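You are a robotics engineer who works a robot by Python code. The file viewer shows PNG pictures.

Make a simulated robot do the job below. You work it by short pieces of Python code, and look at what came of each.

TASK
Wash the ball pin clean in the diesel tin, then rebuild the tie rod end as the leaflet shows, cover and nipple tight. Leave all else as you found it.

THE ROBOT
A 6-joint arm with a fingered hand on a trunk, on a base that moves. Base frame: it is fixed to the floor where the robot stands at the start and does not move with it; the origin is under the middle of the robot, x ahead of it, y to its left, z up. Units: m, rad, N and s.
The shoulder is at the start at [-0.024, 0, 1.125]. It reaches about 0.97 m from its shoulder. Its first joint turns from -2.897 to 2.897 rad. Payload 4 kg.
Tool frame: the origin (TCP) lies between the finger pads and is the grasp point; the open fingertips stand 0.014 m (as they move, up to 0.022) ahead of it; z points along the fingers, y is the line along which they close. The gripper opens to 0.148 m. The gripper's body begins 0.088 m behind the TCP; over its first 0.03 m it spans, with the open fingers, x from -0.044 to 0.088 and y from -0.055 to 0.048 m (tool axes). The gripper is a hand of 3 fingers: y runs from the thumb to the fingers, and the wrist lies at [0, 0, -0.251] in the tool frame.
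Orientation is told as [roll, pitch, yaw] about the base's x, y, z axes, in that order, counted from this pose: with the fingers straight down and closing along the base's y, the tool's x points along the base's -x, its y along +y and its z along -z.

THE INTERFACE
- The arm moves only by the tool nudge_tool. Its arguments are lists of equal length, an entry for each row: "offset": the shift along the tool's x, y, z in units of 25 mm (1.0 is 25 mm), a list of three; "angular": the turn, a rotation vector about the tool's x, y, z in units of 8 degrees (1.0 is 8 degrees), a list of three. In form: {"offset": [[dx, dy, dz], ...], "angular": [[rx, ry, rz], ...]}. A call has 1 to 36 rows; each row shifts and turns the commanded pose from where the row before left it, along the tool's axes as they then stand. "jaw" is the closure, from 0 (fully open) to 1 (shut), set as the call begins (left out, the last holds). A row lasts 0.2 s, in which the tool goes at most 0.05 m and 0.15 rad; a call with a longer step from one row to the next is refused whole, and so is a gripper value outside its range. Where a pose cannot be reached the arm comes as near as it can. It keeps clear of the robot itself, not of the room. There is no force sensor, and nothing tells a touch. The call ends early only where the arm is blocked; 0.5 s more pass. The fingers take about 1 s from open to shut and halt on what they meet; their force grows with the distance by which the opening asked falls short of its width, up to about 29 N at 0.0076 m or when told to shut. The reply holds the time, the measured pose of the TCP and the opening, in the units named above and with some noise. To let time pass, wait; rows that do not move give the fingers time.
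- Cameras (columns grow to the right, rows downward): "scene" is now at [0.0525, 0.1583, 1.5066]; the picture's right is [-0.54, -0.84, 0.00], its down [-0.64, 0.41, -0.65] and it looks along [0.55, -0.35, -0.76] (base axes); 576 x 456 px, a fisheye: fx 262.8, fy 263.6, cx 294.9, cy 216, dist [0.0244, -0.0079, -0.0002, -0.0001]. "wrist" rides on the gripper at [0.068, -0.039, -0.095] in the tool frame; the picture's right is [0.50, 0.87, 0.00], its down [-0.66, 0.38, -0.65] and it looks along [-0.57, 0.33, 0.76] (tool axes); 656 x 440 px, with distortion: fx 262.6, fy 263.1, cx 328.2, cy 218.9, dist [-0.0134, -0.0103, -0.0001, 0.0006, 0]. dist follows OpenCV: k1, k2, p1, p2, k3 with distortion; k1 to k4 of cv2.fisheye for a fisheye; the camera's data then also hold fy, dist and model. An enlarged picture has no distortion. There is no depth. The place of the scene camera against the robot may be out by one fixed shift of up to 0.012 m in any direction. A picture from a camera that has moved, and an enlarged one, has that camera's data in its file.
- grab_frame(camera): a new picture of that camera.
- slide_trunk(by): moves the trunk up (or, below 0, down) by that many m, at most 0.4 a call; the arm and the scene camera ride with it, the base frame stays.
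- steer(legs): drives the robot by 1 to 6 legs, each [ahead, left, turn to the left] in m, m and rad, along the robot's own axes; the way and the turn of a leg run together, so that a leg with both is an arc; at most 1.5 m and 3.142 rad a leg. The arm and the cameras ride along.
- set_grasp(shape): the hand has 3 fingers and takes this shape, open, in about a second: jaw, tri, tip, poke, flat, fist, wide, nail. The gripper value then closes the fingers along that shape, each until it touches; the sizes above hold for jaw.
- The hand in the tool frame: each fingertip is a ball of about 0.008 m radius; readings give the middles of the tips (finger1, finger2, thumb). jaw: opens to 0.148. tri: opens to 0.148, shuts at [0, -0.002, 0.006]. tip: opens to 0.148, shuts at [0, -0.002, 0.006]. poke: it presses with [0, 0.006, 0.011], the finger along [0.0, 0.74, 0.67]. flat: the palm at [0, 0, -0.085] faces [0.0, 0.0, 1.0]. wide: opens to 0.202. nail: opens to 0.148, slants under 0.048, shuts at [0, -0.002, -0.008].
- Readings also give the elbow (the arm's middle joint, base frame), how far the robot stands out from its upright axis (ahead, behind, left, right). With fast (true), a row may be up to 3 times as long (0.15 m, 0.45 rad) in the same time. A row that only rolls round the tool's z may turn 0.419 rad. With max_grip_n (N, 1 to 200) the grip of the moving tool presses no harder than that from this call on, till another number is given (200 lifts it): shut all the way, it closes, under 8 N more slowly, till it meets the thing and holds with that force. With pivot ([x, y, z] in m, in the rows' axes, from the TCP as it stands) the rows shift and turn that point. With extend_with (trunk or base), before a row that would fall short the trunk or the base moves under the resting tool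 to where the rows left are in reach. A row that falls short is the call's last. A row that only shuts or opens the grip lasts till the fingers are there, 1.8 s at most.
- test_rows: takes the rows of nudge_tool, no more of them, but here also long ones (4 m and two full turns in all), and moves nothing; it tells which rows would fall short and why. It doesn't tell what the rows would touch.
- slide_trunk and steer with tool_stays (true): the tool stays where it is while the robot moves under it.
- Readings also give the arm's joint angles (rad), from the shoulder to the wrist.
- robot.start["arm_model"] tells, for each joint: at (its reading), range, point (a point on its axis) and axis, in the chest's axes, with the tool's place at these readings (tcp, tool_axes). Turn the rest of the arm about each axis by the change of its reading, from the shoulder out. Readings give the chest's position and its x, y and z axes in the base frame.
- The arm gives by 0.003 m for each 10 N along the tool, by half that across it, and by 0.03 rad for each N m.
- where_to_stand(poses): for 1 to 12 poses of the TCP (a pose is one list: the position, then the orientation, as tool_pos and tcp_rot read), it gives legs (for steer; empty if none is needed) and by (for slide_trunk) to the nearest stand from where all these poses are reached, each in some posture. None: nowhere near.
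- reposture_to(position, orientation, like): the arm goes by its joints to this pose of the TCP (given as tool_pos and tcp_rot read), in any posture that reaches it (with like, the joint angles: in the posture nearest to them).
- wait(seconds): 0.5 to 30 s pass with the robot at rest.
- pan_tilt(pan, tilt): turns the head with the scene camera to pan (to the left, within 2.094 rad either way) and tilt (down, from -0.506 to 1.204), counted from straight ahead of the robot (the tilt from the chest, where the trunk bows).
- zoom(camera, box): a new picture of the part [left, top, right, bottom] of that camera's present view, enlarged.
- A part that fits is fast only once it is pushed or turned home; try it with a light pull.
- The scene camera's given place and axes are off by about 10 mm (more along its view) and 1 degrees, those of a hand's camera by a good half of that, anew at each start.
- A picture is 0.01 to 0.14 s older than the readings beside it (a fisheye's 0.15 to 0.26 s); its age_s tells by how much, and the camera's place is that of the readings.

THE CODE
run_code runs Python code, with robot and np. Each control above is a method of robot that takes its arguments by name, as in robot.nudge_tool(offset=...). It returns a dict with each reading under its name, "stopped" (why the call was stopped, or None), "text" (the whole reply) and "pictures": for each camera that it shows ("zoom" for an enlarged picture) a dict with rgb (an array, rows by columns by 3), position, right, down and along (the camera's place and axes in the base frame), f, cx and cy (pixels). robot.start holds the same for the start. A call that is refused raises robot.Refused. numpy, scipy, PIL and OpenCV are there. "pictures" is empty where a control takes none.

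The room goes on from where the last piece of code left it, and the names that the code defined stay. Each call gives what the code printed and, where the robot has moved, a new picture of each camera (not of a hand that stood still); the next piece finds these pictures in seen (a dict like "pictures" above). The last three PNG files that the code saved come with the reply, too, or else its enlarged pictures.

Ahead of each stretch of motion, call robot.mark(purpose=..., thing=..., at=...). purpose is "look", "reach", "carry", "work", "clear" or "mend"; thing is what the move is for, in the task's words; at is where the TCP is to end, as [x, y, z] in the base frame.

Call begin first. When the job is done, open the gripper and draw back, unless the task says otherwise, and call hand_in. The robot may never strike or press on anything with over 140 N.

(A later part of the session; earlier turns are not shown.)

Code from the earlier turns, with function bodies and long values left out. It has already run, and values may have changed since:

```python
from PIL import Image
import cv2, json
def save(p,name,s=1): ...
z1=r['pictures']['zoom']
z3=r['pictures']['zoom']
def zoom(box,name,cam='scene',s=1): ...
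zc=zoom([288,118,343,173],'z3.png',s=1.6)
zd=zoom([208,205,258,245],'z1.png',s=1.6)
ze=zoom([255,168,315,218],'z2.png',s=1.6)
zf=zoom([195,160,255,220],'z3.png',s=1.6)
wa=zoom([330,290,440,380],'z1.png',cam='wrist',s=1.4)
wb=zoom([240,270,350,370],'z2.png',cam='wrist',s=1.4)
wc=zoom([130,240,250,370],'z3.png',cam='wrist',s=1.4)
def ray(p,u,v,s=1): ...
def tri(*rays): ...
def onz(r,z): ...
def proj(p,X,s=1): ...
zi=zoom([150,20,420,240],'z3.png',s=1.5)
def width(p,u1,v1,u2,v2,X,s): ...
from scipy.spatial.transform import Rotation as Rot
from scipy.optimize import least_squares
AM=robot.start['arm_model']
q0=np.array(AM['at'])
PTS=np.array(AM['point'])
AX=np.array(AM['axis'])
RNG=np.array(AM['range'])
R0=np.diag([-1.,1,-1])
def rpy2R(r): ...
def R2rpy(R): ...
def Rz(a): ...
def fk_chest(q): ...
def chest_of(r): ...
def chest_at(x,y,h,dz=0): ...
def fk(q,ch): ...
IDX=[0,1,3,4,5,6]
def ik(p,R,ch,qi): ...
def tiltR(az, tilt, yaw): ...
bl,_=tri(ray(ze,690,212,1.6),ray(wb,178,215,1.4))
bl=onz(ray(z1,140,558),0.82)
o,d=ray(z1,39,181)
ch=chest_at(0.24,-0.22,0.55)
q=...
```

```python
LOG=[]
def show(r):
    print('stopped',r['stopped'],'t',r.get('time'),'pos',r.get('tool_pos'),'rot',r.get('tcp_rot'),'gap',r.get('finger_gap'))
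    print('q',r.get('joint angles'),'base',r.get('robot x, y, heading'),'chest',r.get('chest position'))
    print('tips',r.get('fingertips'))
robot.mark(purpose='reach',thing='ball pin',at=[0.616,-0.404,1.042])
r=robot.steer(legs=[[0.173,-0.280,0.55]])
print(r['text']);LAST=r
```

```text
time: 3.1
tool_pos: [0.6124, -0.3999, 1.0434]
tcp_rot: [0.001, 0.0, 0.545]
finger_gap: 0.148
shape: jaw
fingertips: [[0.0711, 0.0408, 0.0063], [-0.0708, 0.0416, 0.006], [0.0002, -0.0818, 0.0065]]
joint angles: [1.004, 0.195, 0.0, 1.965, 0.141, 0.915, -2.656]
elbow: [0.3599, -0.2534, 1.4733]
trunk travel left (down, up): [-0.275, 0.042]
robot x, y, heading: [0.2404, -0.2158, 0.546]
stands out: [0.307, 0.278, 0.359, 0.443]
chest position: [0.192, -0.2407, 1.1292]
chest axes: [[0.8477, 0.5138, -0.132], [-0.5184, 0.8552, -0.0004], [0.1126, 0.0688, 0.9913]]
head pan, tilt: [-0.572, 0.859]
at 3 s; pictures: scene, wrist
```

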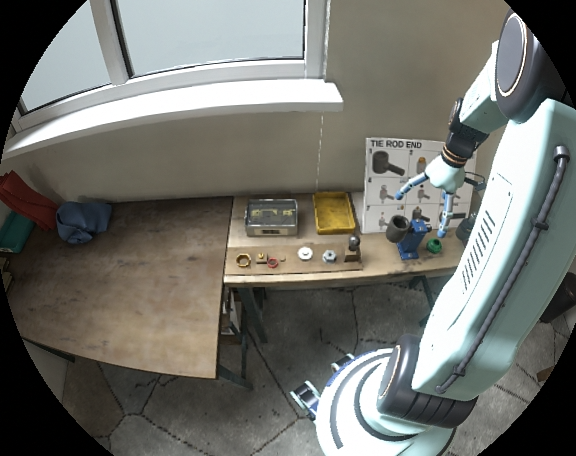

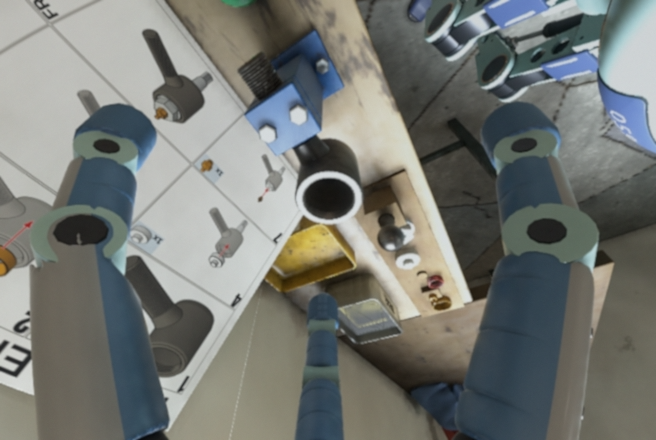

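```python
S1=seen['scene'];W1=seen['wrist'];R1=LAST
b1=zoom([222,225,292,295],'z1.png',s=1.6)
b2=zoom([295,215,365,285],'z2.png',s=1.6)
b3=zoom([375,200,440,265],'z3.png',s=1.6)
```

```text
at 3 s; pictures: z1.png, z2.png, z3.png
```

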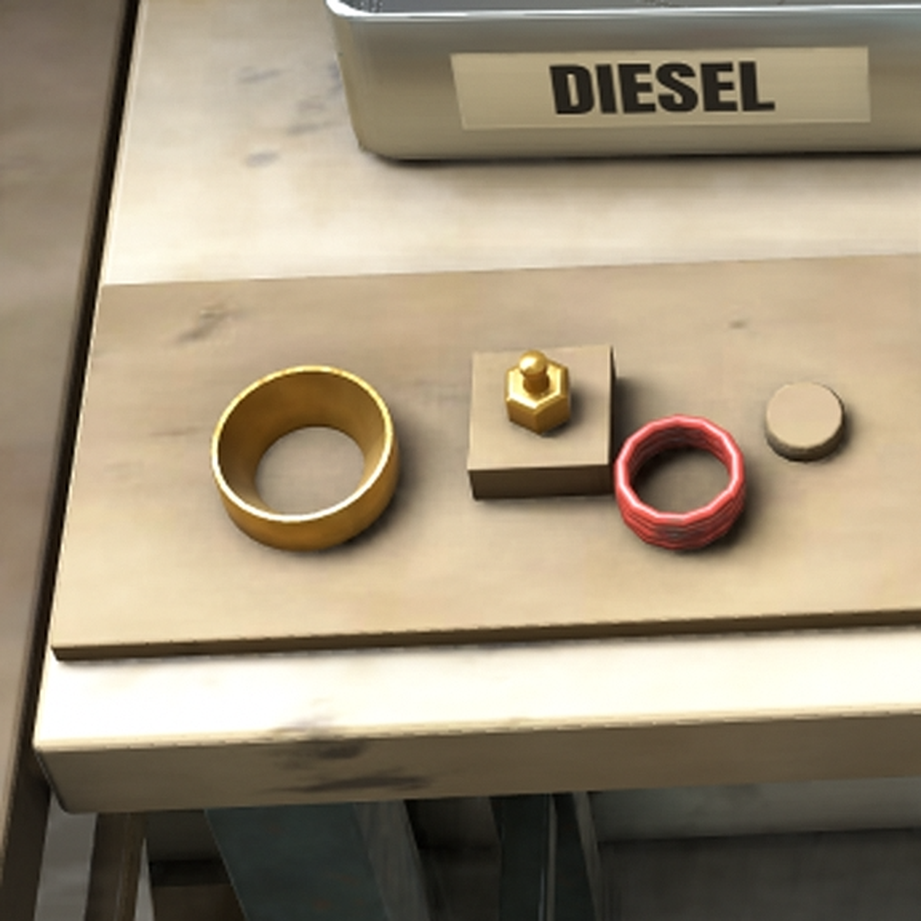

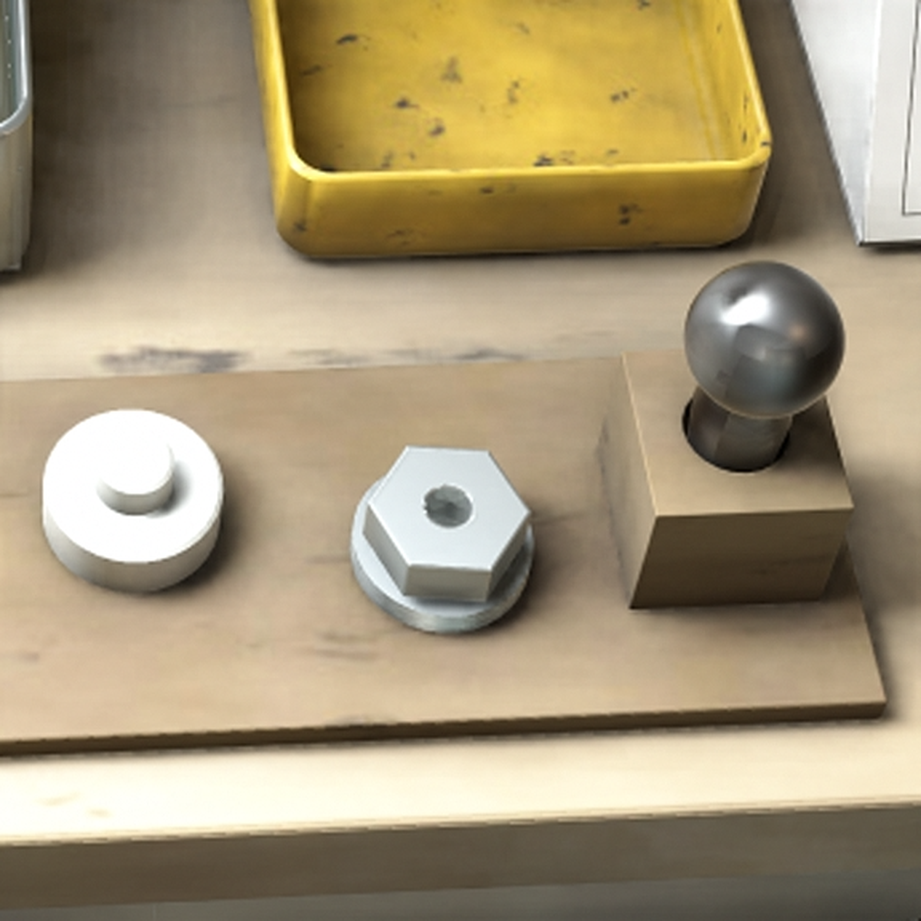

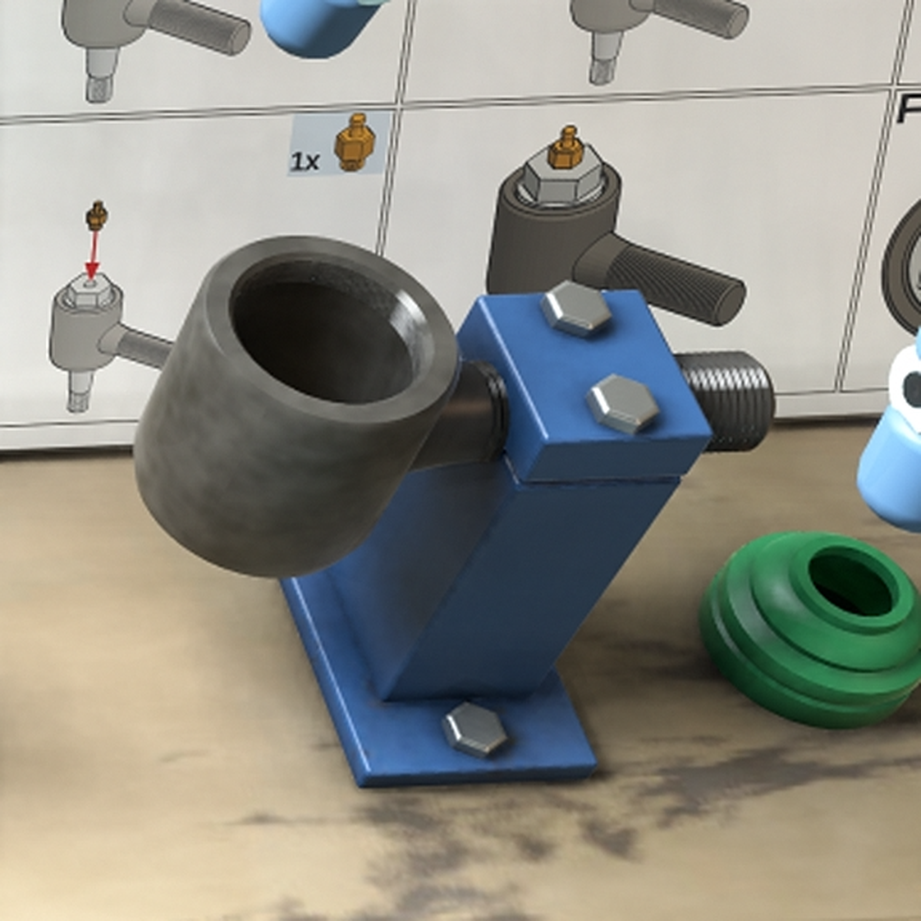

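```python
c1=zoom([235,85,375,230],'z1.png',cam='wrist',s=1.7)
c2=zoom([335,165,485,345],'z2.png',cam='wrist',s=1.8)
b4=zoom([235,75,365,245],'z3.png',s=1.6)
```

```text
at 3 s; pictures: z1.png, z2.png, z3.png
```

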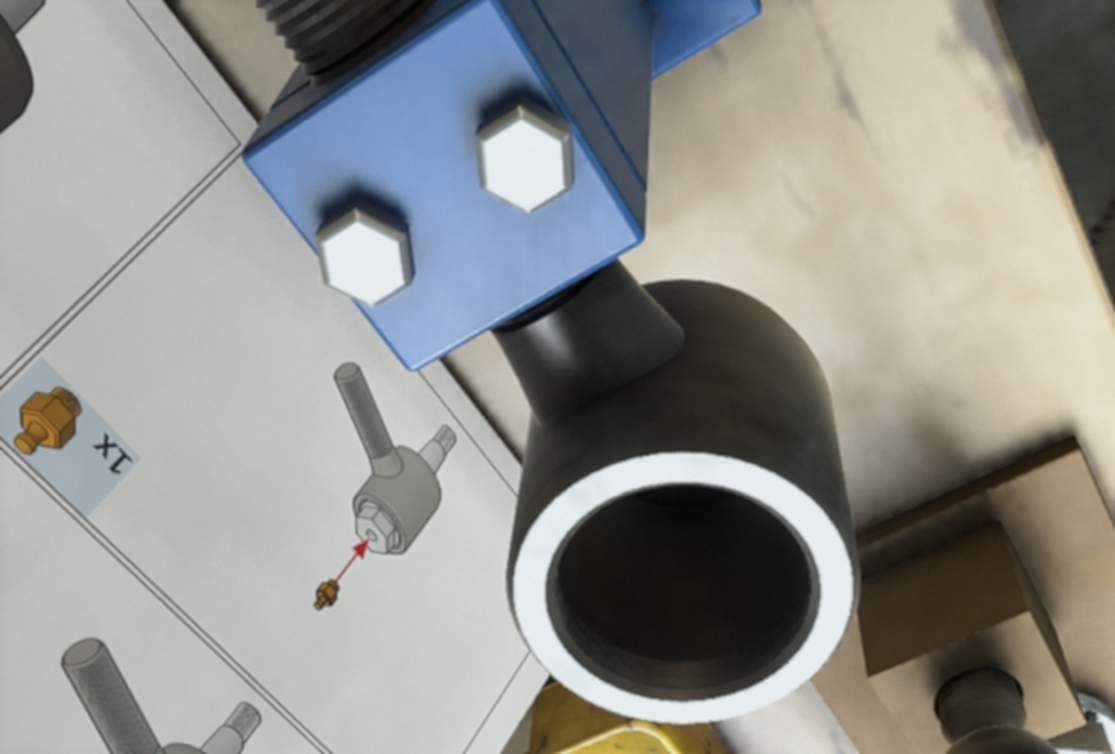

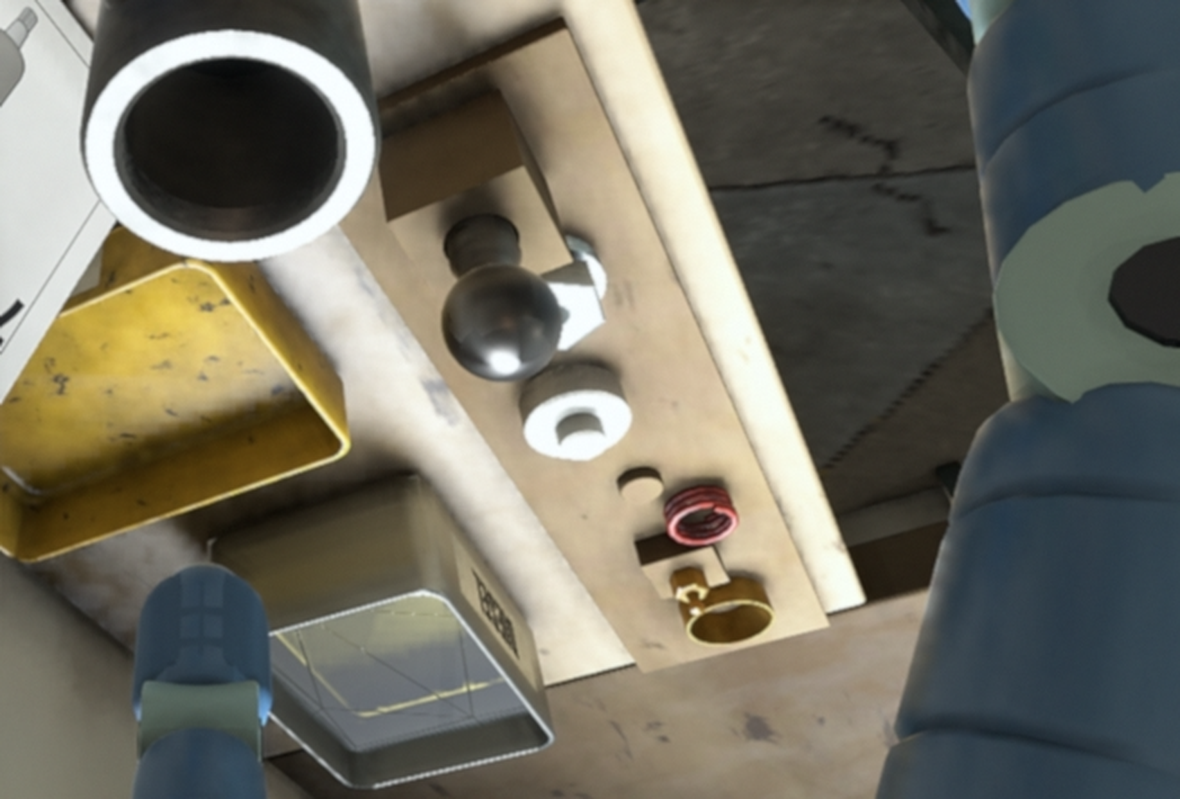

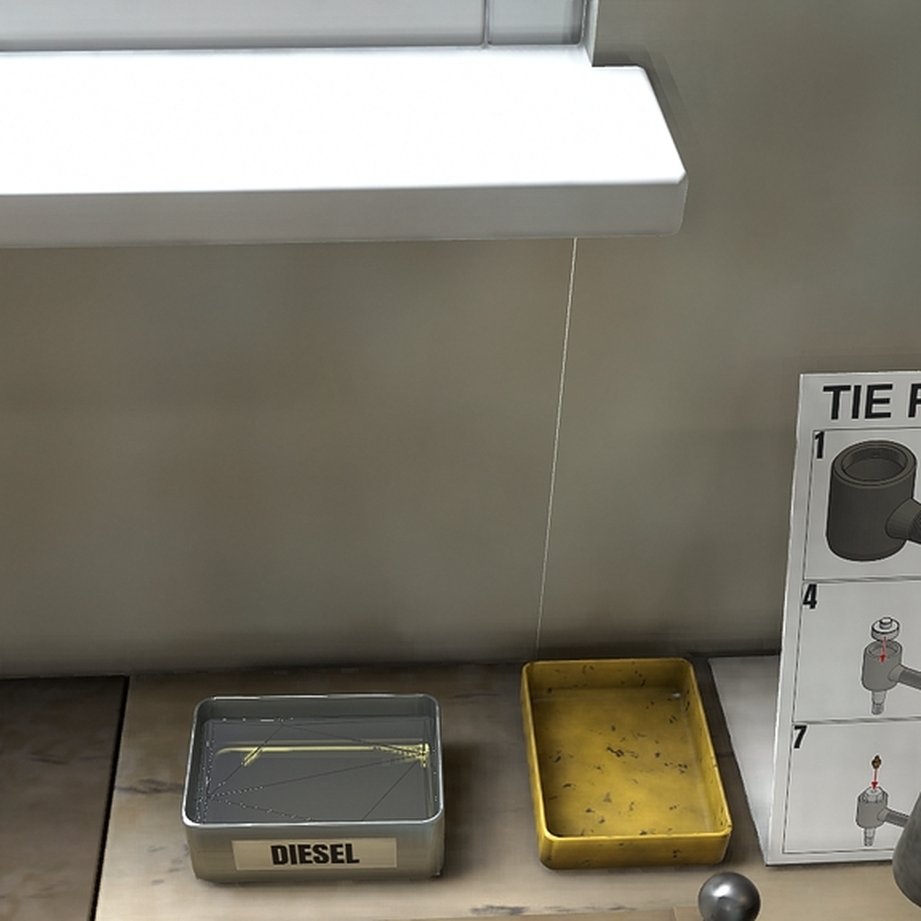

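```python
for p in (S1,b1,b2,b3,b4,W1,c1,c2): print(p['position'],p['along'],p['f'],p['cx'],p['cy'])
OBS=[]  # (cam, view id, pic, u,v,s, name, sigma_px)
def add(cam,vid,p,s,sig=1.5,**f):
    for k,(u,v) in f.items(): OBS.append((cam,vid,p,u,v,s,k,sig))
add('s','s0',zd,1.6,board_fl=(155,794),nip_top=(468,367),ring=(289,531),spr=(633,407),peg=(706,331),nb_fl=(453,486),nb_fr=(570,427),nb_bl=(395,403),nb_br=(514,344),lab_tl=(237,171),lab_tr=(604,21),lab_br=(622,101),lab_bl=(262,251))
add('s','s0',ze,1.6,ball=(665,255),board_fr=(857,524),blk_fl=(642,432),blk_flb=(640,539),blk_fr=(777,372),blk_bl=(550,341),cov=(474,512),seat_boss=(217,580))
add('s','s0',zc,1.6,hous=(608,535),bolt_b=(768,474),bolt_f=(835,524),bolt_base=(819,879))
add('s','s0',zi,1.5,sig=2,sill=(377,348),leaf_tl=(427,430))
add('w','w0',wa,1.4,sig=2,board_fl=(785,244),nip_top=(480,322),ring=(603,297),spr=(426,224),peg=(326,208),nb_fl=(533,262),nb_br=(408,279),lab_tl=(392,444),lab_tr=(163,389),lab_br=(161,303),lab_bl=(386,359),board_bl=(611,348))
add('w','w0',wb,1.4,sig=2,ball=(380,375),board_fr=(374,57),blk_fl=(484,252),blk_flb=(492,147),blk_br=(307,283),blk_bl=(430,313),board_br=(275,199))
add('w','w0',wc,1.4,sig=2,hous=(518,511),bolt_f=(330,413),bolt_b=(320,447),bolt_base=(470,118))
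add('s','s1',b1,1.6,board_fl=(52,648),board_bl=(102,286),nip_top=(533,364),ring=(304,443),spr=(680,468),peg=(804,415),nb_fl=(470,470),nb_fr=(610,463),nb_bl=(473,352),nb_br=(611,346),lab_tl=(452,54),lab_tr=(867,46),lab_br=(870,122),lab_bl=(463,129))
add('s','s1',b2,1.6,ball=(765,339),board_fr=(886,702),blk_fl=(657,515),blk_flb=(631,608),blk_fr=(852,508),blk_bl=(623,354),cov=(448,505),seat_boss=(135,463))
add('s','s1',b3,1.6,hous=(329,329),bolt_b=(577,305),bolt_f=(623,402),bolt_base=(476,727))
add('s','s1',b4,1.6,sig=2,sill=(686,179),leaf_tl=(801,374))
add('w','w1',c1,1.7,sig=2,hous=(682,586),bolt_f=(525,163),bolt_b=(364,262),board_fr=(1081,449),blk_fr=(1028,611),blk_br=(867,676))
add('w','w1',c2,1.8,sig=2,ball=(502,322),board_fl=(829,627),board_bl=(642,673),ring=(729,621),spr=(702,524),peg=(641,487),seat_boss=(581,443),nip_top=(697,609),blk_fl=(573,263),nb_fl=(729,582))
CAL={'s':np.zeros(6),'w':np.zeros(6)};VC={}
def corr(p,cam,vid=None,c=None,vc=None):
    c=CAL[cam] if c is None else c
    if vc is None: vc=VC.get(vid,np.zeros(6))
    Rm=np.stack([p['right'],p['down'],p['along']],1)
    U,_,Vt=np.linalg.svd(Rm);Rm=U@Vt
    pos=p['position']+Rm@(c[:3]+vc[:3]);Rm=Rm@Rot.from_rotvec(c[3:]+vc[3:]).as_matrix()
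    q=dict(p);q.update(position=pos,right=Rm[:,0],down=Rm[:,1],along=Rm[:,2]);return q
PT={}
def BA(extra=None,verbose=True,sv=(0.0005,0.001)):
    from collections import Counter
    cnt={}
    for o in OBS: cnt.setdefault(o[6],set()).add(o[1])
    names=[k for k in cnt if len(cnt[k])>=2]
    obs=[o for o in OBS if o[6] in names]
    vids=sorted({o[1] for o in obs})
    X0=[PT[n] if n in PT else tri(*[ray(o[2],o[3],o[4],o[5]) for o in obs if o[6]==n])[0] for n in names]
    groups={}
    for o in obs: groups.setdefault(id(o[2]),[]).append(o)
    def unpack(x):
        return {'s':x[:6],'w':x[6:12]},{v:x[12+6*i:18+6*i] for i,v in enumerate(vids)},dict(zip(names,x[12+6*len(vids):].reshape(-1,3)))
    def f(x,rep=False):
        c,vc,P=unpack(x);res=[]
        for g in groups.values():
            cam,vid,p=g[0][:3]
            q=corr(p,cam,c=c[cam],vc=vc[vid])
            uv=proj(q,np.array([P[o[6]] for o in g]))
            for o,w in zip(g,uv):
                e=((w+.5)*o[5]-.5-[o[3],o[4]])
                res.append(e/o[7])
                if rep and np.linalg.norm(e)>2*o[7]: print('  outlier',vid,o[6],e)
        res+= [c['s'][:3]/0.012,c['s'][3:]/0.017,c['w'][:3]/0.006,c['w'][3:]/0.01]
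        for v in vids: res+=[vc[v][:3]/sv[0],vc[v][3:]/sv[1]]
        if extra: res.append(np.atleast_1d(extra(P)))
        return np.concatenate(res)
    x0=np.r_[CAL['s'],CAL['w'],np.concatenate([VC.get(v,np.zeros(6)) for v in vids]),np.ravel(X0)]
    s=least_squares(f,x0,loss='soft_l1',f_scale=1.5,x_scale=0.001)
    c,vc,P=unpack(s.x);CAL.update(c);VC.update(vc);PT.update(P)
    cov=np.linalg.inv(s.jac.T@s.jac);sc,sv_,sP=unpack(np.sqrt(np.diag(cov)))
    if verbose:
        f(s.x,True);print('rms',np.sqrt(np.mean(s.fun**2)));print(CAL,sc)
        for n in names: print(n,P[n],(sP[n]*1000).round(1))
def flat(P):
    z=[P[k][2] for k in ('board_fl','board_fr','board_bl','blk_flb')]
    return np.r_[(np.array(z)-np.mean(z))/0.0003,(P['blk_fl'][:2]-P['blk_flb'][:2])/0.0003]
BA(flat)
print(VC)
```

```text
[ 0.2009 -0.0507  1.5066] [ 0.6536 -0.0179 -0.7567] 262.8 294.9 216.0
[ 0.2009 -0.0507  1.5066] [ 0.6536 -0.0179 -0.7567] 2041.1 598.2 -69.8
[ 0.2009 -0.0507  1.5066] [ 0.6536 -0.0179 -0.7567] 2069.7 -1.2 8.4
[ 0.2009 -0.0507  1.5066] [ 0.6536 -0.0179 -0.7567] 1890.9 -594.6 154.6
[ 0.2009 -0.0507  1.5066] [ 0.6536 -0.0179 -0.7567] 804.0 269.6 484.9
[ 0.5766 -0.4666  1.1365] [ 0.3151  0.5738 -0.756 ] 262.6 328.2 218.9
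[ 0.5766 -0.4666  1.1365] [ 0.3151  0.5738 -0.756 ] 799.7 399.4 410.0
[ 0.5766 -0.4666  1.1365] [ 0.3151  0.5738 -0.756 ] 642.1 125.9 132.4
  outlier s0 hous [4.2956 5.4214]
  outlier w0 lab_bl [-3.1853  3.8175]
  outlier w1 hous [-1.3106  5.2015]
rms 0.6476702298697868
{'s': array([-0.0037,  0.0045,  0.0184, -0.0013,  0.0018, -0.0069]), 'w': array([ 0.0013, -0.0004, -0.0054, -0.0105,  0.006 , -0.001 ])} {'s': array([0.0044, 0.0047, 0.0068, 0.0029, 0.0053, 0.0049]), 'w': array([0.005 , 0.0056, 0.0066, 0.0031, 0.0044, 0.0049])}
board_fl [0.5573 0.1401 0.8347] [1.9 2.  6.7]
nip_top [0.6086 0.0352 0.8662] [2.4 2.6 6.6]
ring [0.6    0.0877 0.8485] [2.2 2.3 6.7]
spr [0.5927 0.0029 0.8467] [2.4 2.8 6.7]
peg [ 0.6105 -0.0247  0.84  ] [2.6 3.  6.7]
nb_fl [0.5921 0.0498 0.8486] [2.3 2.5 6.7]
nb_fr [0.594  0.0186 0.8478] [2.6 2.7 6.8]
nb_bl [0.6235 0.0514 0.8482] [2.6 2.6 6.8]
nb_br [0.6243 0.0196 0.849 ] [2.5 2.8 6.7]
lab_tl [0.6912 0.0589 0.8734] [2.7 2.7 6.7]
lab_tr [ 0.6917 -0.0401  0.8734] [3.  3.3 6.7]
lab_br [ 0.6911 -0.0404  0.8441] [3.  3.3 6.8]
lab_bl [0.6907 0.0594 0.8442] [2.8 2.7 6.8]
ball [ 0.6159 -0.2237  0.909 ] [3.5 4.4 6.5]
board_fr [ 0.5692 -0.2563  0.8344] [3.6 4.6 6.7]
blk_fl [ 0.594  -0.2027  0.8745] [3.3 4.2 6.6]
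blk_flb [ 0.5942 -0.2029  0.8349] [3.3 4.3 6.7]
blk_fr [ 0.5951 -0.2456  0.8739] [3.5 4.6 6.6]
blk_bl [ 0.6365 -0.2015  0.8743] [3.4 4.3 6.6]
cov [ 0.6096 -0.161   0.8549] [3.4 4.  6.8]
seat_boss [ 0.6203 -0.0913  0.8582] [2.9 3.5 6.7]
hous [ 0.6369 -0.3499  0.9607] [4.1 5.4 6.5]
bolt_b [ 0.6533 -0.4172  0.9479] [4.5 5.9 6.6]
bolt_f [ 0.625  -0.4178  0.9477] [4.5 5.9 6.5]
bolt_base [ 0.6071 -0.4186  0.8371] [4.6 6.  6.8]
sill [ 0.7747 -0.173   1.2339] [10.7  5.2  8. ]
leaf_tl [ 0.8467 -0.271   1.0919] [14.2  7.3 10.5]
board_bl [0.6529 0.1436 0.8346] [2.3 2.2 6.7]
blk_br [ 0.6384 -0.2449  0.8741] [3.6 4.7 6.6]
{'s0': array([ 0.    ,  0.0002, -0.0004, -0.0004,  0.0005,  0.0005]), 's1': array([-0.    , -0.0002,  0.0004,  0.0004, -0.0005, -0.0005]), 'w0': array([-0.0003,  0.0002,  0.0001, -0.0004, -0.0007,  0.0005]), 'w1': array([ 0.0003, -0.0002, -0.0001,  0.0003,  0.0008, -0.0005])}
at 3 s; pictures: none, as the robot has not moved
```

```python
from PIL import ImageDraw
def pose(r): return np.array(r['tool_pos']),rpy2R(r['tcp_rot'])
def sphere_outline(p,c,rad,n=60):
    v=c-p['position'];D=np.linalg.norm(v);v=v/D
    a=np.cross(v,[0.3,0.2,1]);a/=np.linalg.norm(a);b=np.cross(v,a)
    t=np.linspace(0,2*np.pi,n);rr=rad*np.sqrt(1-(rad/D)**2)
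    return c-v*rad*rad/D+rr*(np.outer(np.cos(t),a)+np.outer(np.sin(t),b))
def circle(c,rad,n=90,R=np.eye(3)):
    t=np.linspace(0,2*np.pi,n);return np.array(c)+rad*(np.outer(np.cos(t),R[:,0])+np.outer(np.sin(t),R[:,1]))
def overlay(p,curves,name,s=1.6,pts=[],gam=1):
    rgb=(255*(p['rgb']/255.)**gam).astype(np.uint8)
    im=Image.fromarray(rgb).resize((int(p['rgb'].shape[1]*s),int(p['rgb'].shape[0]*s)),Image.LANCZOS);d=ImageDraw.Draw(im)
    cols=['red','lime','cyan','magenta','yellow','orange']
    for i,c in enumerate(curves):
        for u,v in proj(p,c,s): d.ellipse([u-.8,v-.8,u+.8,v+.8],fill=cols[i%6])
    for X in pts:
        u,v=proj(p,X,s)[0];d.line([u-6,v,u+6,v],fill='red');d.line([u,v-6,u,v+6],fill='red')
    if name: im.save(name)
    return im
P,R=pose(R1);tips=np.array(R1['fingertips'])@R.T+P
f1=zoom([385,160,465,245],'z1.png')
q=corr(f1,'s','s1');overlay(q,[sphere_outline(q,t,0.008) for t in tips],'z1.png',pts=tips)
f2=zoom([0,0,656,440],'z2.png',cam='wrist')
q=corr(f2,'w','w1');overlay(q,[sphere_outline(q,t,0.008) for t in tips],'z2.png',s=2,pts=tips)
f3=zoom([400,20,560,240],'z3.png',s=1.6)
```

```text
at 3 s; pictures: z1.png, z2.png, z3.png
```

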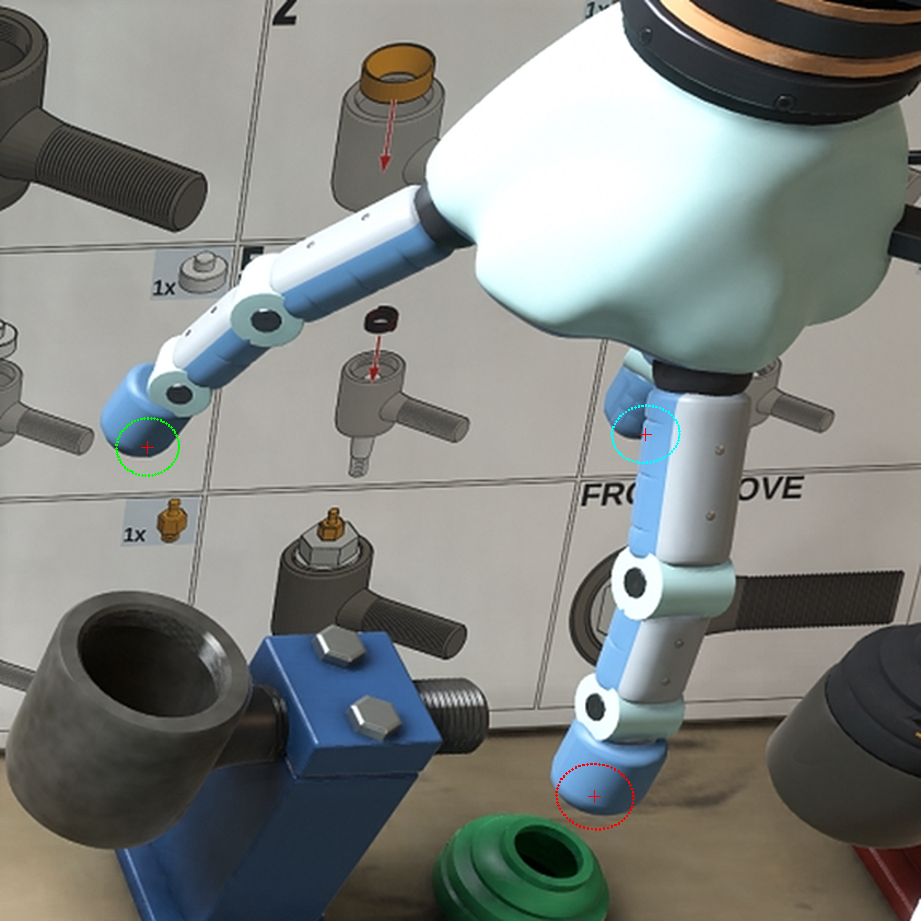

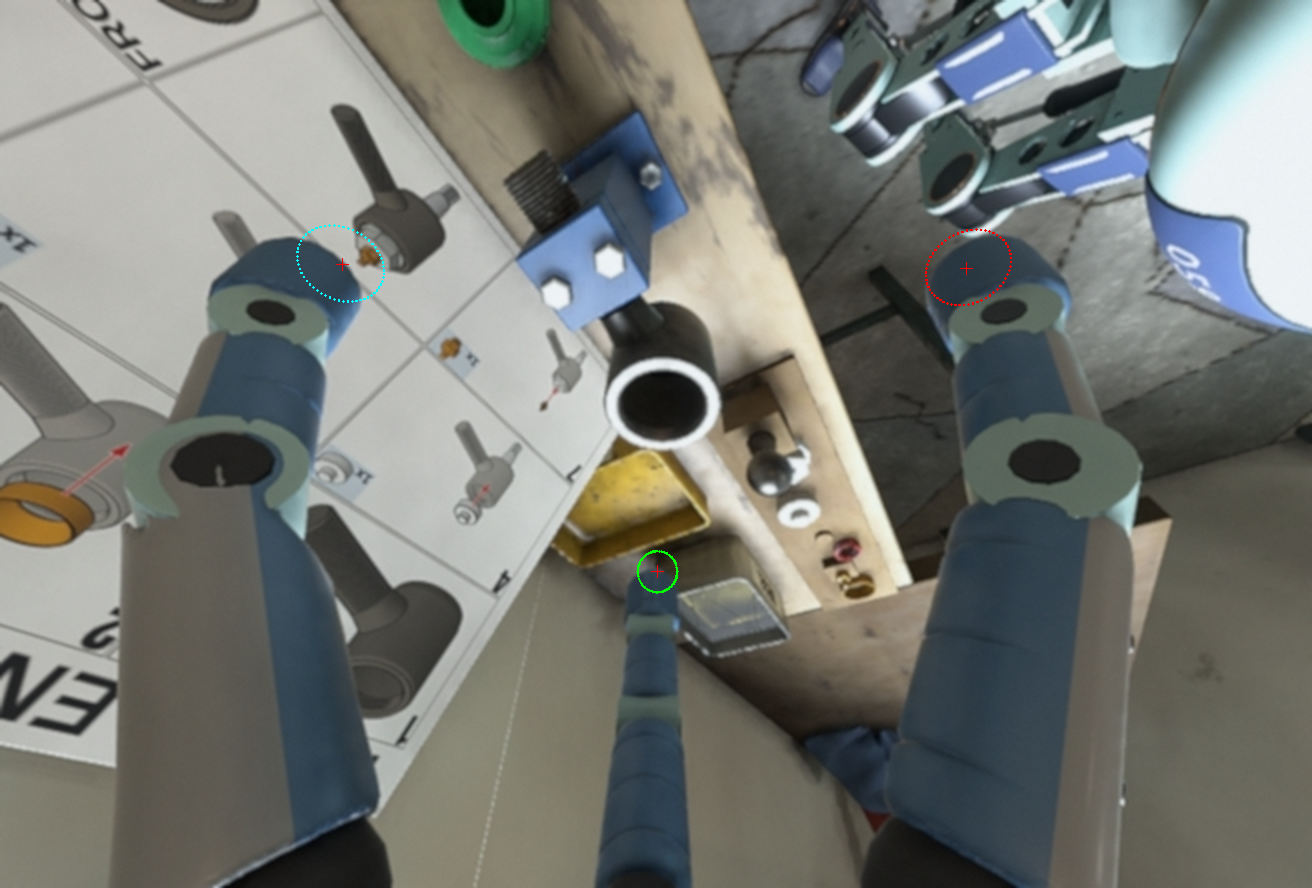

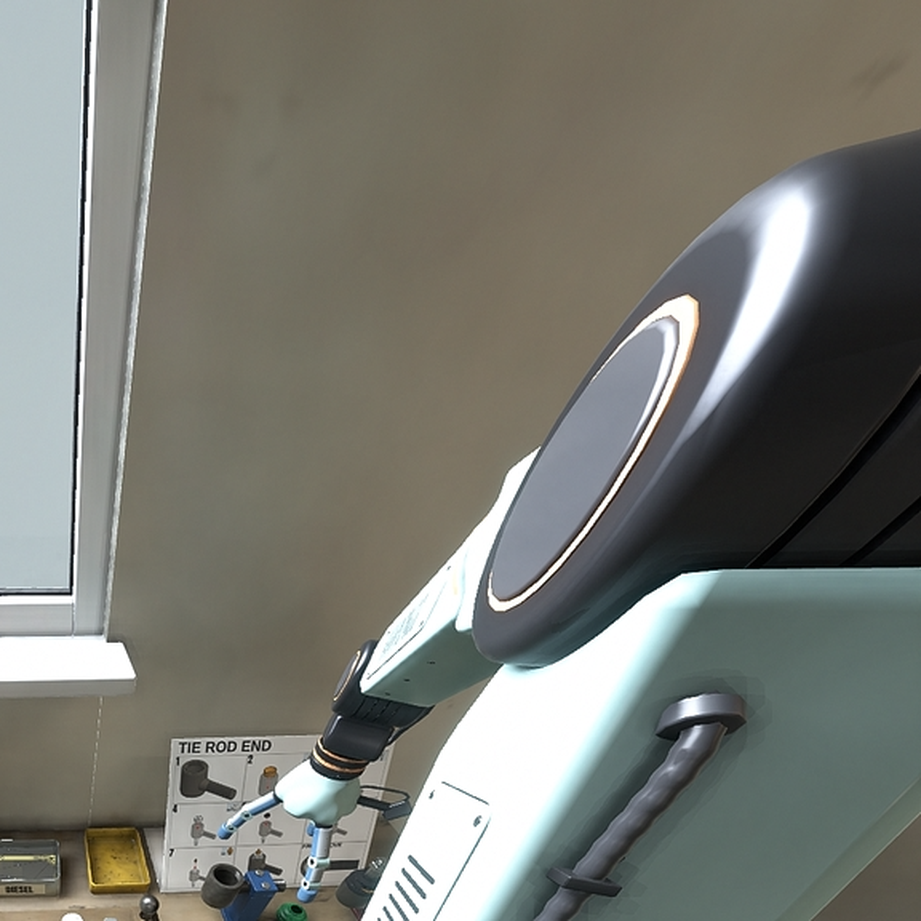

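```python
def mount(p,r):
    P,R=pose(r);return R.T@(p['position']-P),R.T@np.stack([p['right'],p['down'],p['along']],1)
print(mount(W1,R1),mount(robot.start['pictures']['wrist'],robot.start))
VP={'s1':pose(R1),'w1':pose(R1)}
HOBS=[] # cam,vid,pic,u,v,s,kind,az,side,sig
def addh(cam,vid,p,s,lst):
    for kind,az,side,u,v,sig in lst: HOBS.append((cam,vid,p,u,v,s,kind,az,side,sig))
addh('w','w1',f2,2,[('hd',270,1,270,312,3),('hm',270,1,222,459,4),('hd',30,-1,1003,311,3),('hm',30,-1,1044,461,4),('tip',150,0,653,586,4),('tip',270,0,298,276,15),('tip',30,0,982,276,15)])
addh('s','s1',f1,1.6,[('hd',30,1,595,707,2),('hm',30,1,635,579,2),('hd',150,-1,177,394,2),('hm',150,-1,266,320,2),('tip',30,0,598,781,5),('tip',150,0,141,428,5),('tip',270,0,633,410,6)])
HP={'hd':np.array([0.083,0.011,-0.01]),'hm':np.array([0.075,0.012,-0.04])}
def hpt(kind,az,side,H):
    r,w,z=(0.082,0,0.0062) if kind=='tip' else H[kind]
    a=np.radians(az);return np.array([r*np.cos(a)-side*w*np.sin(a),r*np.sin(a)+side*w*np.cos(a),z])
def BA(extra=None,verbose=True,sv=(0.0004,0.001),only=None):
    cnt={}
    for o in OBS: cnt.setdefault(o[6],set()).add(o[1])
    names=[k for k in cnt if len(cnt[k])>=2]
    obs=[o for o in OBS if o[6] in names]
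    vids=sorted({o[1] for o in obs}|{o[1] for o in HOBS});hn=list(HP)
    X0=[PT[n] if n in PT else tri(*[ray(o[2],o[3],o[4],o[5]) for o in obs if o[6]==n])[0] for n in names]
    groups={}
    for o in obs: groups.setdefault(id(o[2]),[]).append(o)
    k=12+6*len(vids)
    def unpack(x):
        return {'s':x[:6],'w':x[6:12]},{v:x[12+6*i:18+6*i] for i,v in enumerate(vids)},dict(zip(hn,x[k:k+3*len(hn)].reshape(-1,3))),dict(zip(names,x[k+3*len(hn):].reshape(-1,3)))
    def f(x,rep=False):
        c,vc,H,P=unpack(x);res=[]
        for g in groups.values():
            cam,vid,p=g[0][:3]
            q=corr(p,cam,c=c[cam],vc=vc[vid])
            uv=proj(q,np.array([P[o[6]] for o in g]))
            for o,w in zip(g,uv):
                e=((w+.5)*o[5]-.5-[o[3],o[4]])
                res.append(e/o[7])
                if rep and np.linalg.norm(e)>2*o[7]: print('  outlier',vid,o[6],e)
        cache={}
        for cam,vid,p,u,v,s,kind,az,side,sig in HOBS:
            if id(p) not in cache: cache[id(p)]=corr(p,cam,c=c[cam],vc=vc[vid] if cam=='s' else np.zeros(6))
            Pt,Rt=VP[vid];e=proj(cache[id(p)],Rt@hpt(kind,az,side,H)+Pt,s)[0]-[u,v];res.append(e/sig)
            if rep and np.linalg.norm(e)>1.5*sig: print('  hand',vid,kind,az,e)
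        res+= [c['s'][:3]/0.012,c['s'][3:]/0.017,c['w'][:3]/0.006,c['w'][3:]/0.01]
        for v in vids: res+=[vc[v][:3]/sv[0],vc[v][3:]/sv[1]]
        if extra: res.append(np.atleast_1d(extra(P)))
        return np.concatenate(res)
    x0=np.r_[CAL['s'],CAL['w'],np.concatenate([VC.get(v,np.zeros(6)) for v in vids]),np.ravel([HP[h] for h in hn]),np.ravel(X0)]
    s=least_squares(f,x0,loss='soft_l1',f_scale=1.5,x_scale=0.001,max_nfev=30)
    c,vc,H,P=unpack(s.x);CAL.update(c);VC.update(vc);PT.update(P);HP.update(H)
    cov=np.linalg.inv(s.jac.T@s.jac);sc,sv_,sH,sP=unpack(np.sqrt(np.diag(cov)))
    if verbose:
        f(s.x,True);print('rms',np.sqrt(np.mean(s.fun**2)));print(CAL,'\n',sc,H)
        for n in names:
            if only is None or n in only: print(n,P[n],(sP[n]*1000).round(1))
BA(flat)
```

```text
(array([ 0.0652, -0.0384, -0.0931]), array([[ 0.5014, -0.6537, -0.5669],
       [ 0.8653,  0.3804,  0.3266],
       [ 0.0022, -0.6542,  0.7563]])) (array([ 0.0671, -0.0384, -0.0932]), array([[ 0.4996, -0.6551, -0.5668],
       [ 0.8662,  0.3765,  0.3284],
       [-0.0017, -0.655 ,  0.7556]]))
  outlier s0 hous [4.4381 5.5783]
  outlier w0 lab_bl [-3.0998  3.6337]
  outlier w1 hous [-1.4741  7.0842]
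  hand w1 tip 270 [22.2939 10.3594]
  hand s1 tip 30 [-6.1519 -5.3872]
rms 0.681308649030332
{'s': array([-0.0034,  0.0086,  0.0204,  0.0002,  0.0036, -0.0008]), 'w': array([ 0.0046, -0.0064, -0.0024, -0.0148,  0.0007,  0.0026])} 
 {'s': array([0.003 , 0.0019, 0.0016, 0.0026, 0.0038, 0.0019]), 'w': array([0.0004, 0.0007, 0.0011, 0.002 , 0.002 , 0.0019])} {'hd': array([ 0.0783,  0.0084, -0.0167]), 'hm': array([ 0.0664,  0.0093, -0.0488])}
board_fl [0.5582 0.1393 0.8309] [1.1 1.2 1.4]
nip_top [0.6087 0.0339 0.8625] [1.  1.  1.5]
ring [0.6004 0.0866 0.8448] [1.1 1.1 1.5]
spr [0.5926 0.0018 0.843 ] [1.  0.9 1.5]
peg [ 0.6102 -0.0259  0.8363] [1.  0.9 1.5]
nb_fl [0.5923 0.0487 0.8448] [1.  1.  1.5]
nb_fr [0.5939 0.0175 0.8441] [1.4 1.  2. ]
nb_bl [0.6236 0.0501 0.8446] [1.5 1.  2. ]
nb_br [0.6242 0.0182 0.8453] [1.1 1.  1.6]
lab_tl [0.6913 0.0572 0.8701] [1.3 1.1 1.6]
lab_tr [ 0.6911 -0.0419  0.8701] [1.2 0.9 1.6]
lab_br [ 0.6906 -0.0421  0.8407] [1.2 0.9 1.6]
lab_bl [0.691  0.0578 0.8408] [1.5 1.1 1.9]
ball [ 0.6141 -0.2251  0.9051] [0.7 0.6 1.2]
board_fr [ 0.5673 -0.2573  0.8305] [0.8 0.7 1.4]
blk_fl [ 0.5924 -0.204   0.8707] [0.8 0.6 1.3]
blk_flb [ 0.5926 -0.2041  0.8311] [0.8 0.7 1.4]
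blk_fr [ 0.5932 -0.2469  0.87  ] [0.7 0.6 1.3]
blk_bl [ 0.6348 -0.2029  0.8707] [1.  0.7 1.4]
cov [ 0.6083 -0.1624  0.8512] [1.4 0.8 2.1]
seat_boss [ 0.6195 -0.0927  0.8544] [1.  0.8 1.5]
hous [ 0.6338 -0.3514  0.9571] [0.6 0.5 1.2]
bolt_b [ 0.6494 -0.4184  0.9445] [0.7 0.6 1.3]
bolt_f [ 0.6214 -0.4189  0.9442] [0.6 0.6 1.2]
bolt_base [ 0.604  -0.4196  0.8333] [1.2 1.  1.7]
sill [ 0.7724 -0.1761  1.2307] [10.2  2.9  4.7]
leaf_tl [ 0.8437 -0.274   1.0888] [13.4  5.2  8.3]
board_bl [0.6539 0.1423 0.8309] [1.3 1.3 1.4]
blk_br [ 0.6364 -0.2464  0.8704] [0.9 0.9 1.5]
at 3 s; pictures: none, as the robot has not moved
```

```python
for i in range(3):
    r=robot.grab_frame(camera='wrist');print(r['text'][:200],list(r.keys()));p=r['pictures']['wrist'];print(p['position'],p['right'],p['along'])
for i in range(3):
    r=robot.wait(seconds=0.5);show(r)
    p=robot.grab_frame(camera='wrist')['pictures']['wrist'];print(p['position'],p['right'],p['along'],mount(p,r)[0])
    p=robot.grab_frame(camera='scene')['pictures']['scene'];print(p['position'],p['right'],p['along'])
LAST=r
```

```text
taken ['stopped', 'text', 'taken', 'pictures']
[ 0.5766 -0.4666  1.1365] [-0.8773  0.48   -0.0013] [ 0.3151  0.5738 -0.756 ]
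taken ['stopped', 'text', 'taken', 'pictures']
[ 0.5766 -0.4666  1.1365] [-0.8773  0.48   -0.0013] [ 0.3151  0.5738 -0.756 ]
taken ['stopped', 'text', 'taken', 'pictures']
[ 0.5766 -0.4666  1.1365] [-0.8773  0.48   -0.0013] [ 0.3151  0.5738 -0.756 ]
stopped None t 3.6 pos [0.6142, -0.3994, 1.042] rot [0.001, 0.0, 0.545] gap 0.148
q [1.004, 0.195, 0.0, 1.965, 0.141, 0.913, -2.658] base [0.2406, -0.2159, 0.546] chest [0.1928, -0.2422, 1.1288]
tips [[0.0711, 0.0408, 0.0063], [-0.0708, 0.0416, 0.006], [0.0002, -0.0818, 0.0065]]
[ 0.5763 -0.4679  1.1379] [-0.877   0.4805 -0.0005] [ 0.3144  0.573  -0.7569] [ 0.0679 -0.0388 -0.0959]
[ 0.2018 -0.0511  1.5066] [-0.027  -0.9996  0.    ] [ 0.6532 -0.0177 -0.757 ]
stopped None t 4.1 pos [0.6144, -0.3994, 1.042] rot [0.001, 0.0, 0.545] gap 0.148
q [1.004, 0.195, 0.0, 1.965, 0.141, 0.913, -2.658] base [0.2407, -0.216, 0.546] chest [0.1929, -0.2422, 1.1288]
tips [[0.0711, 0.0408, 0.0063], [-0.0708, 0.0416, 0.006], [0.0002, -0.0818, 0.0065]]
[ 0.5765 -0.4679  1.1379] [-0.877   0.4805 -0.0005] [ 0.3143  0.573  -0.757 ] [ 0.0679 -0.0388 -0.0959]
[ 0.2019 -0.0512  1.5066] [-0.027  -0.9996  0.    ] [ 0.6531 -0.0176 -0.7571]
stopped None t 4.6 pos [0.6144, -0.3994, 1.042] rot [0.001, 0.0, 0.545] gap 0.148
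q [1.004, 0.195, 0.0, 1.965, 0.141, 0.913, -2.658] base [0.2407, -0.216, 0.546] chest [0.1929, -0.2422, 1.1288]
tips [[0.0711, 0.0408, 0.0063], [-0.0708, 0.0416, 0.006], [0.0002, -0.0818, 0.0065]]
[ 0.5765 -0.4679  1.1379] [-0.877   0.4805 -0.0005] [ 0.3143  0.573  -0.757 ] [ 0.0679 -0.0388 -0.0959]
[ 0.2019 -0.0512  1.5066] [-0.027  -0.9996  0.    ] [ 0.6531 -0.0176 -0.7571]
at 5 s; pictures: scene, wrist
```

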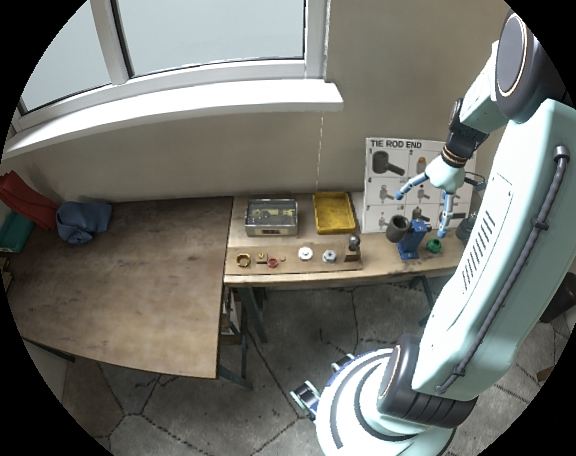

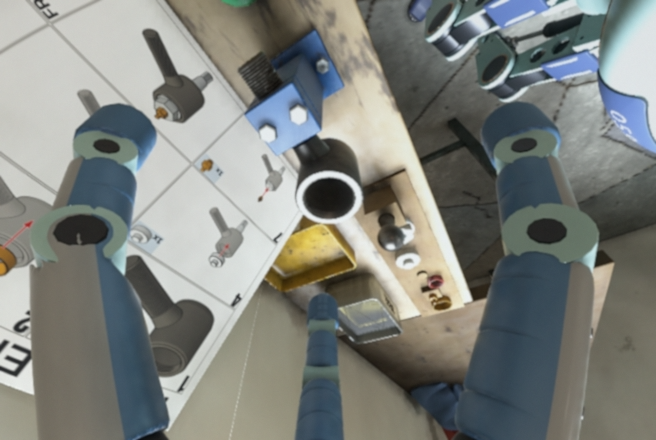

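```python
c1b=robot.zoom(camera='wrist',box=[235,85,375,230])['pictures']['zoom']
b3b=robot.zoom(camera='scene',box=[375,200,440,265])['pictures']['zoom']
def track(a,b,u,v,w=30):
    ga=cv2.cvtColor(a['rgb'],cv2.COLOR_RGB2GRAY);gb=cv2.cvtColor(b['rgb'],cv2.COLOR_RGB2GRAY)
    p,st,_=cv2.calcOpticalFlowPyrLK(ga,gb,np.float32([[[u,v]]]),None,winSize=(w,w),maxLevel=2);return p[0,0]-[u,v]
for n,(u,v) in dict(bolt_f=(525,163),bolt_b=(364,262),board_fr=(1081,449)).items():
    print(n,track(c1,c1b,u/1.7,v/1.7),proj(corr(c1b,'w'),PT[n])-proj(corr(c1,'w'),PT[n]))
for n,(u,v) in dict(bolt_b=(577,305),bolt_f=(623,402),bolt_base=(476,727)).items():
    print(n,track(b3,b3b,u/1.6,v/1.6),proj(corr(b3b,'s'),PT[n])-proj(corr(b3,'s'),PT[n]))
print(track(b3,b3b,310/1.6,45/1.6))
```

```text
bolt_f [ 0.292  -1.2873] [[2.6497 4.2757]]
bolt_b [ 0.2195 -1.2286] [[3.4704 3.6364]]
board_fr [ 0.1449 -0.6177] [[-0.4616  1.6412]]
bolt_b [-0.3899 -0.8074] [[0.3041 0.9797]]
bolt_f [-0.3185 -0.9128] [[0.3073 1.0994]]
bolt_base [-0.2552 -0.9371] [[0.1655 1.0637]]
[0.1349 0.0533]
at 5 s; pictures: 046_zoom.png, 047_zoom.png
```

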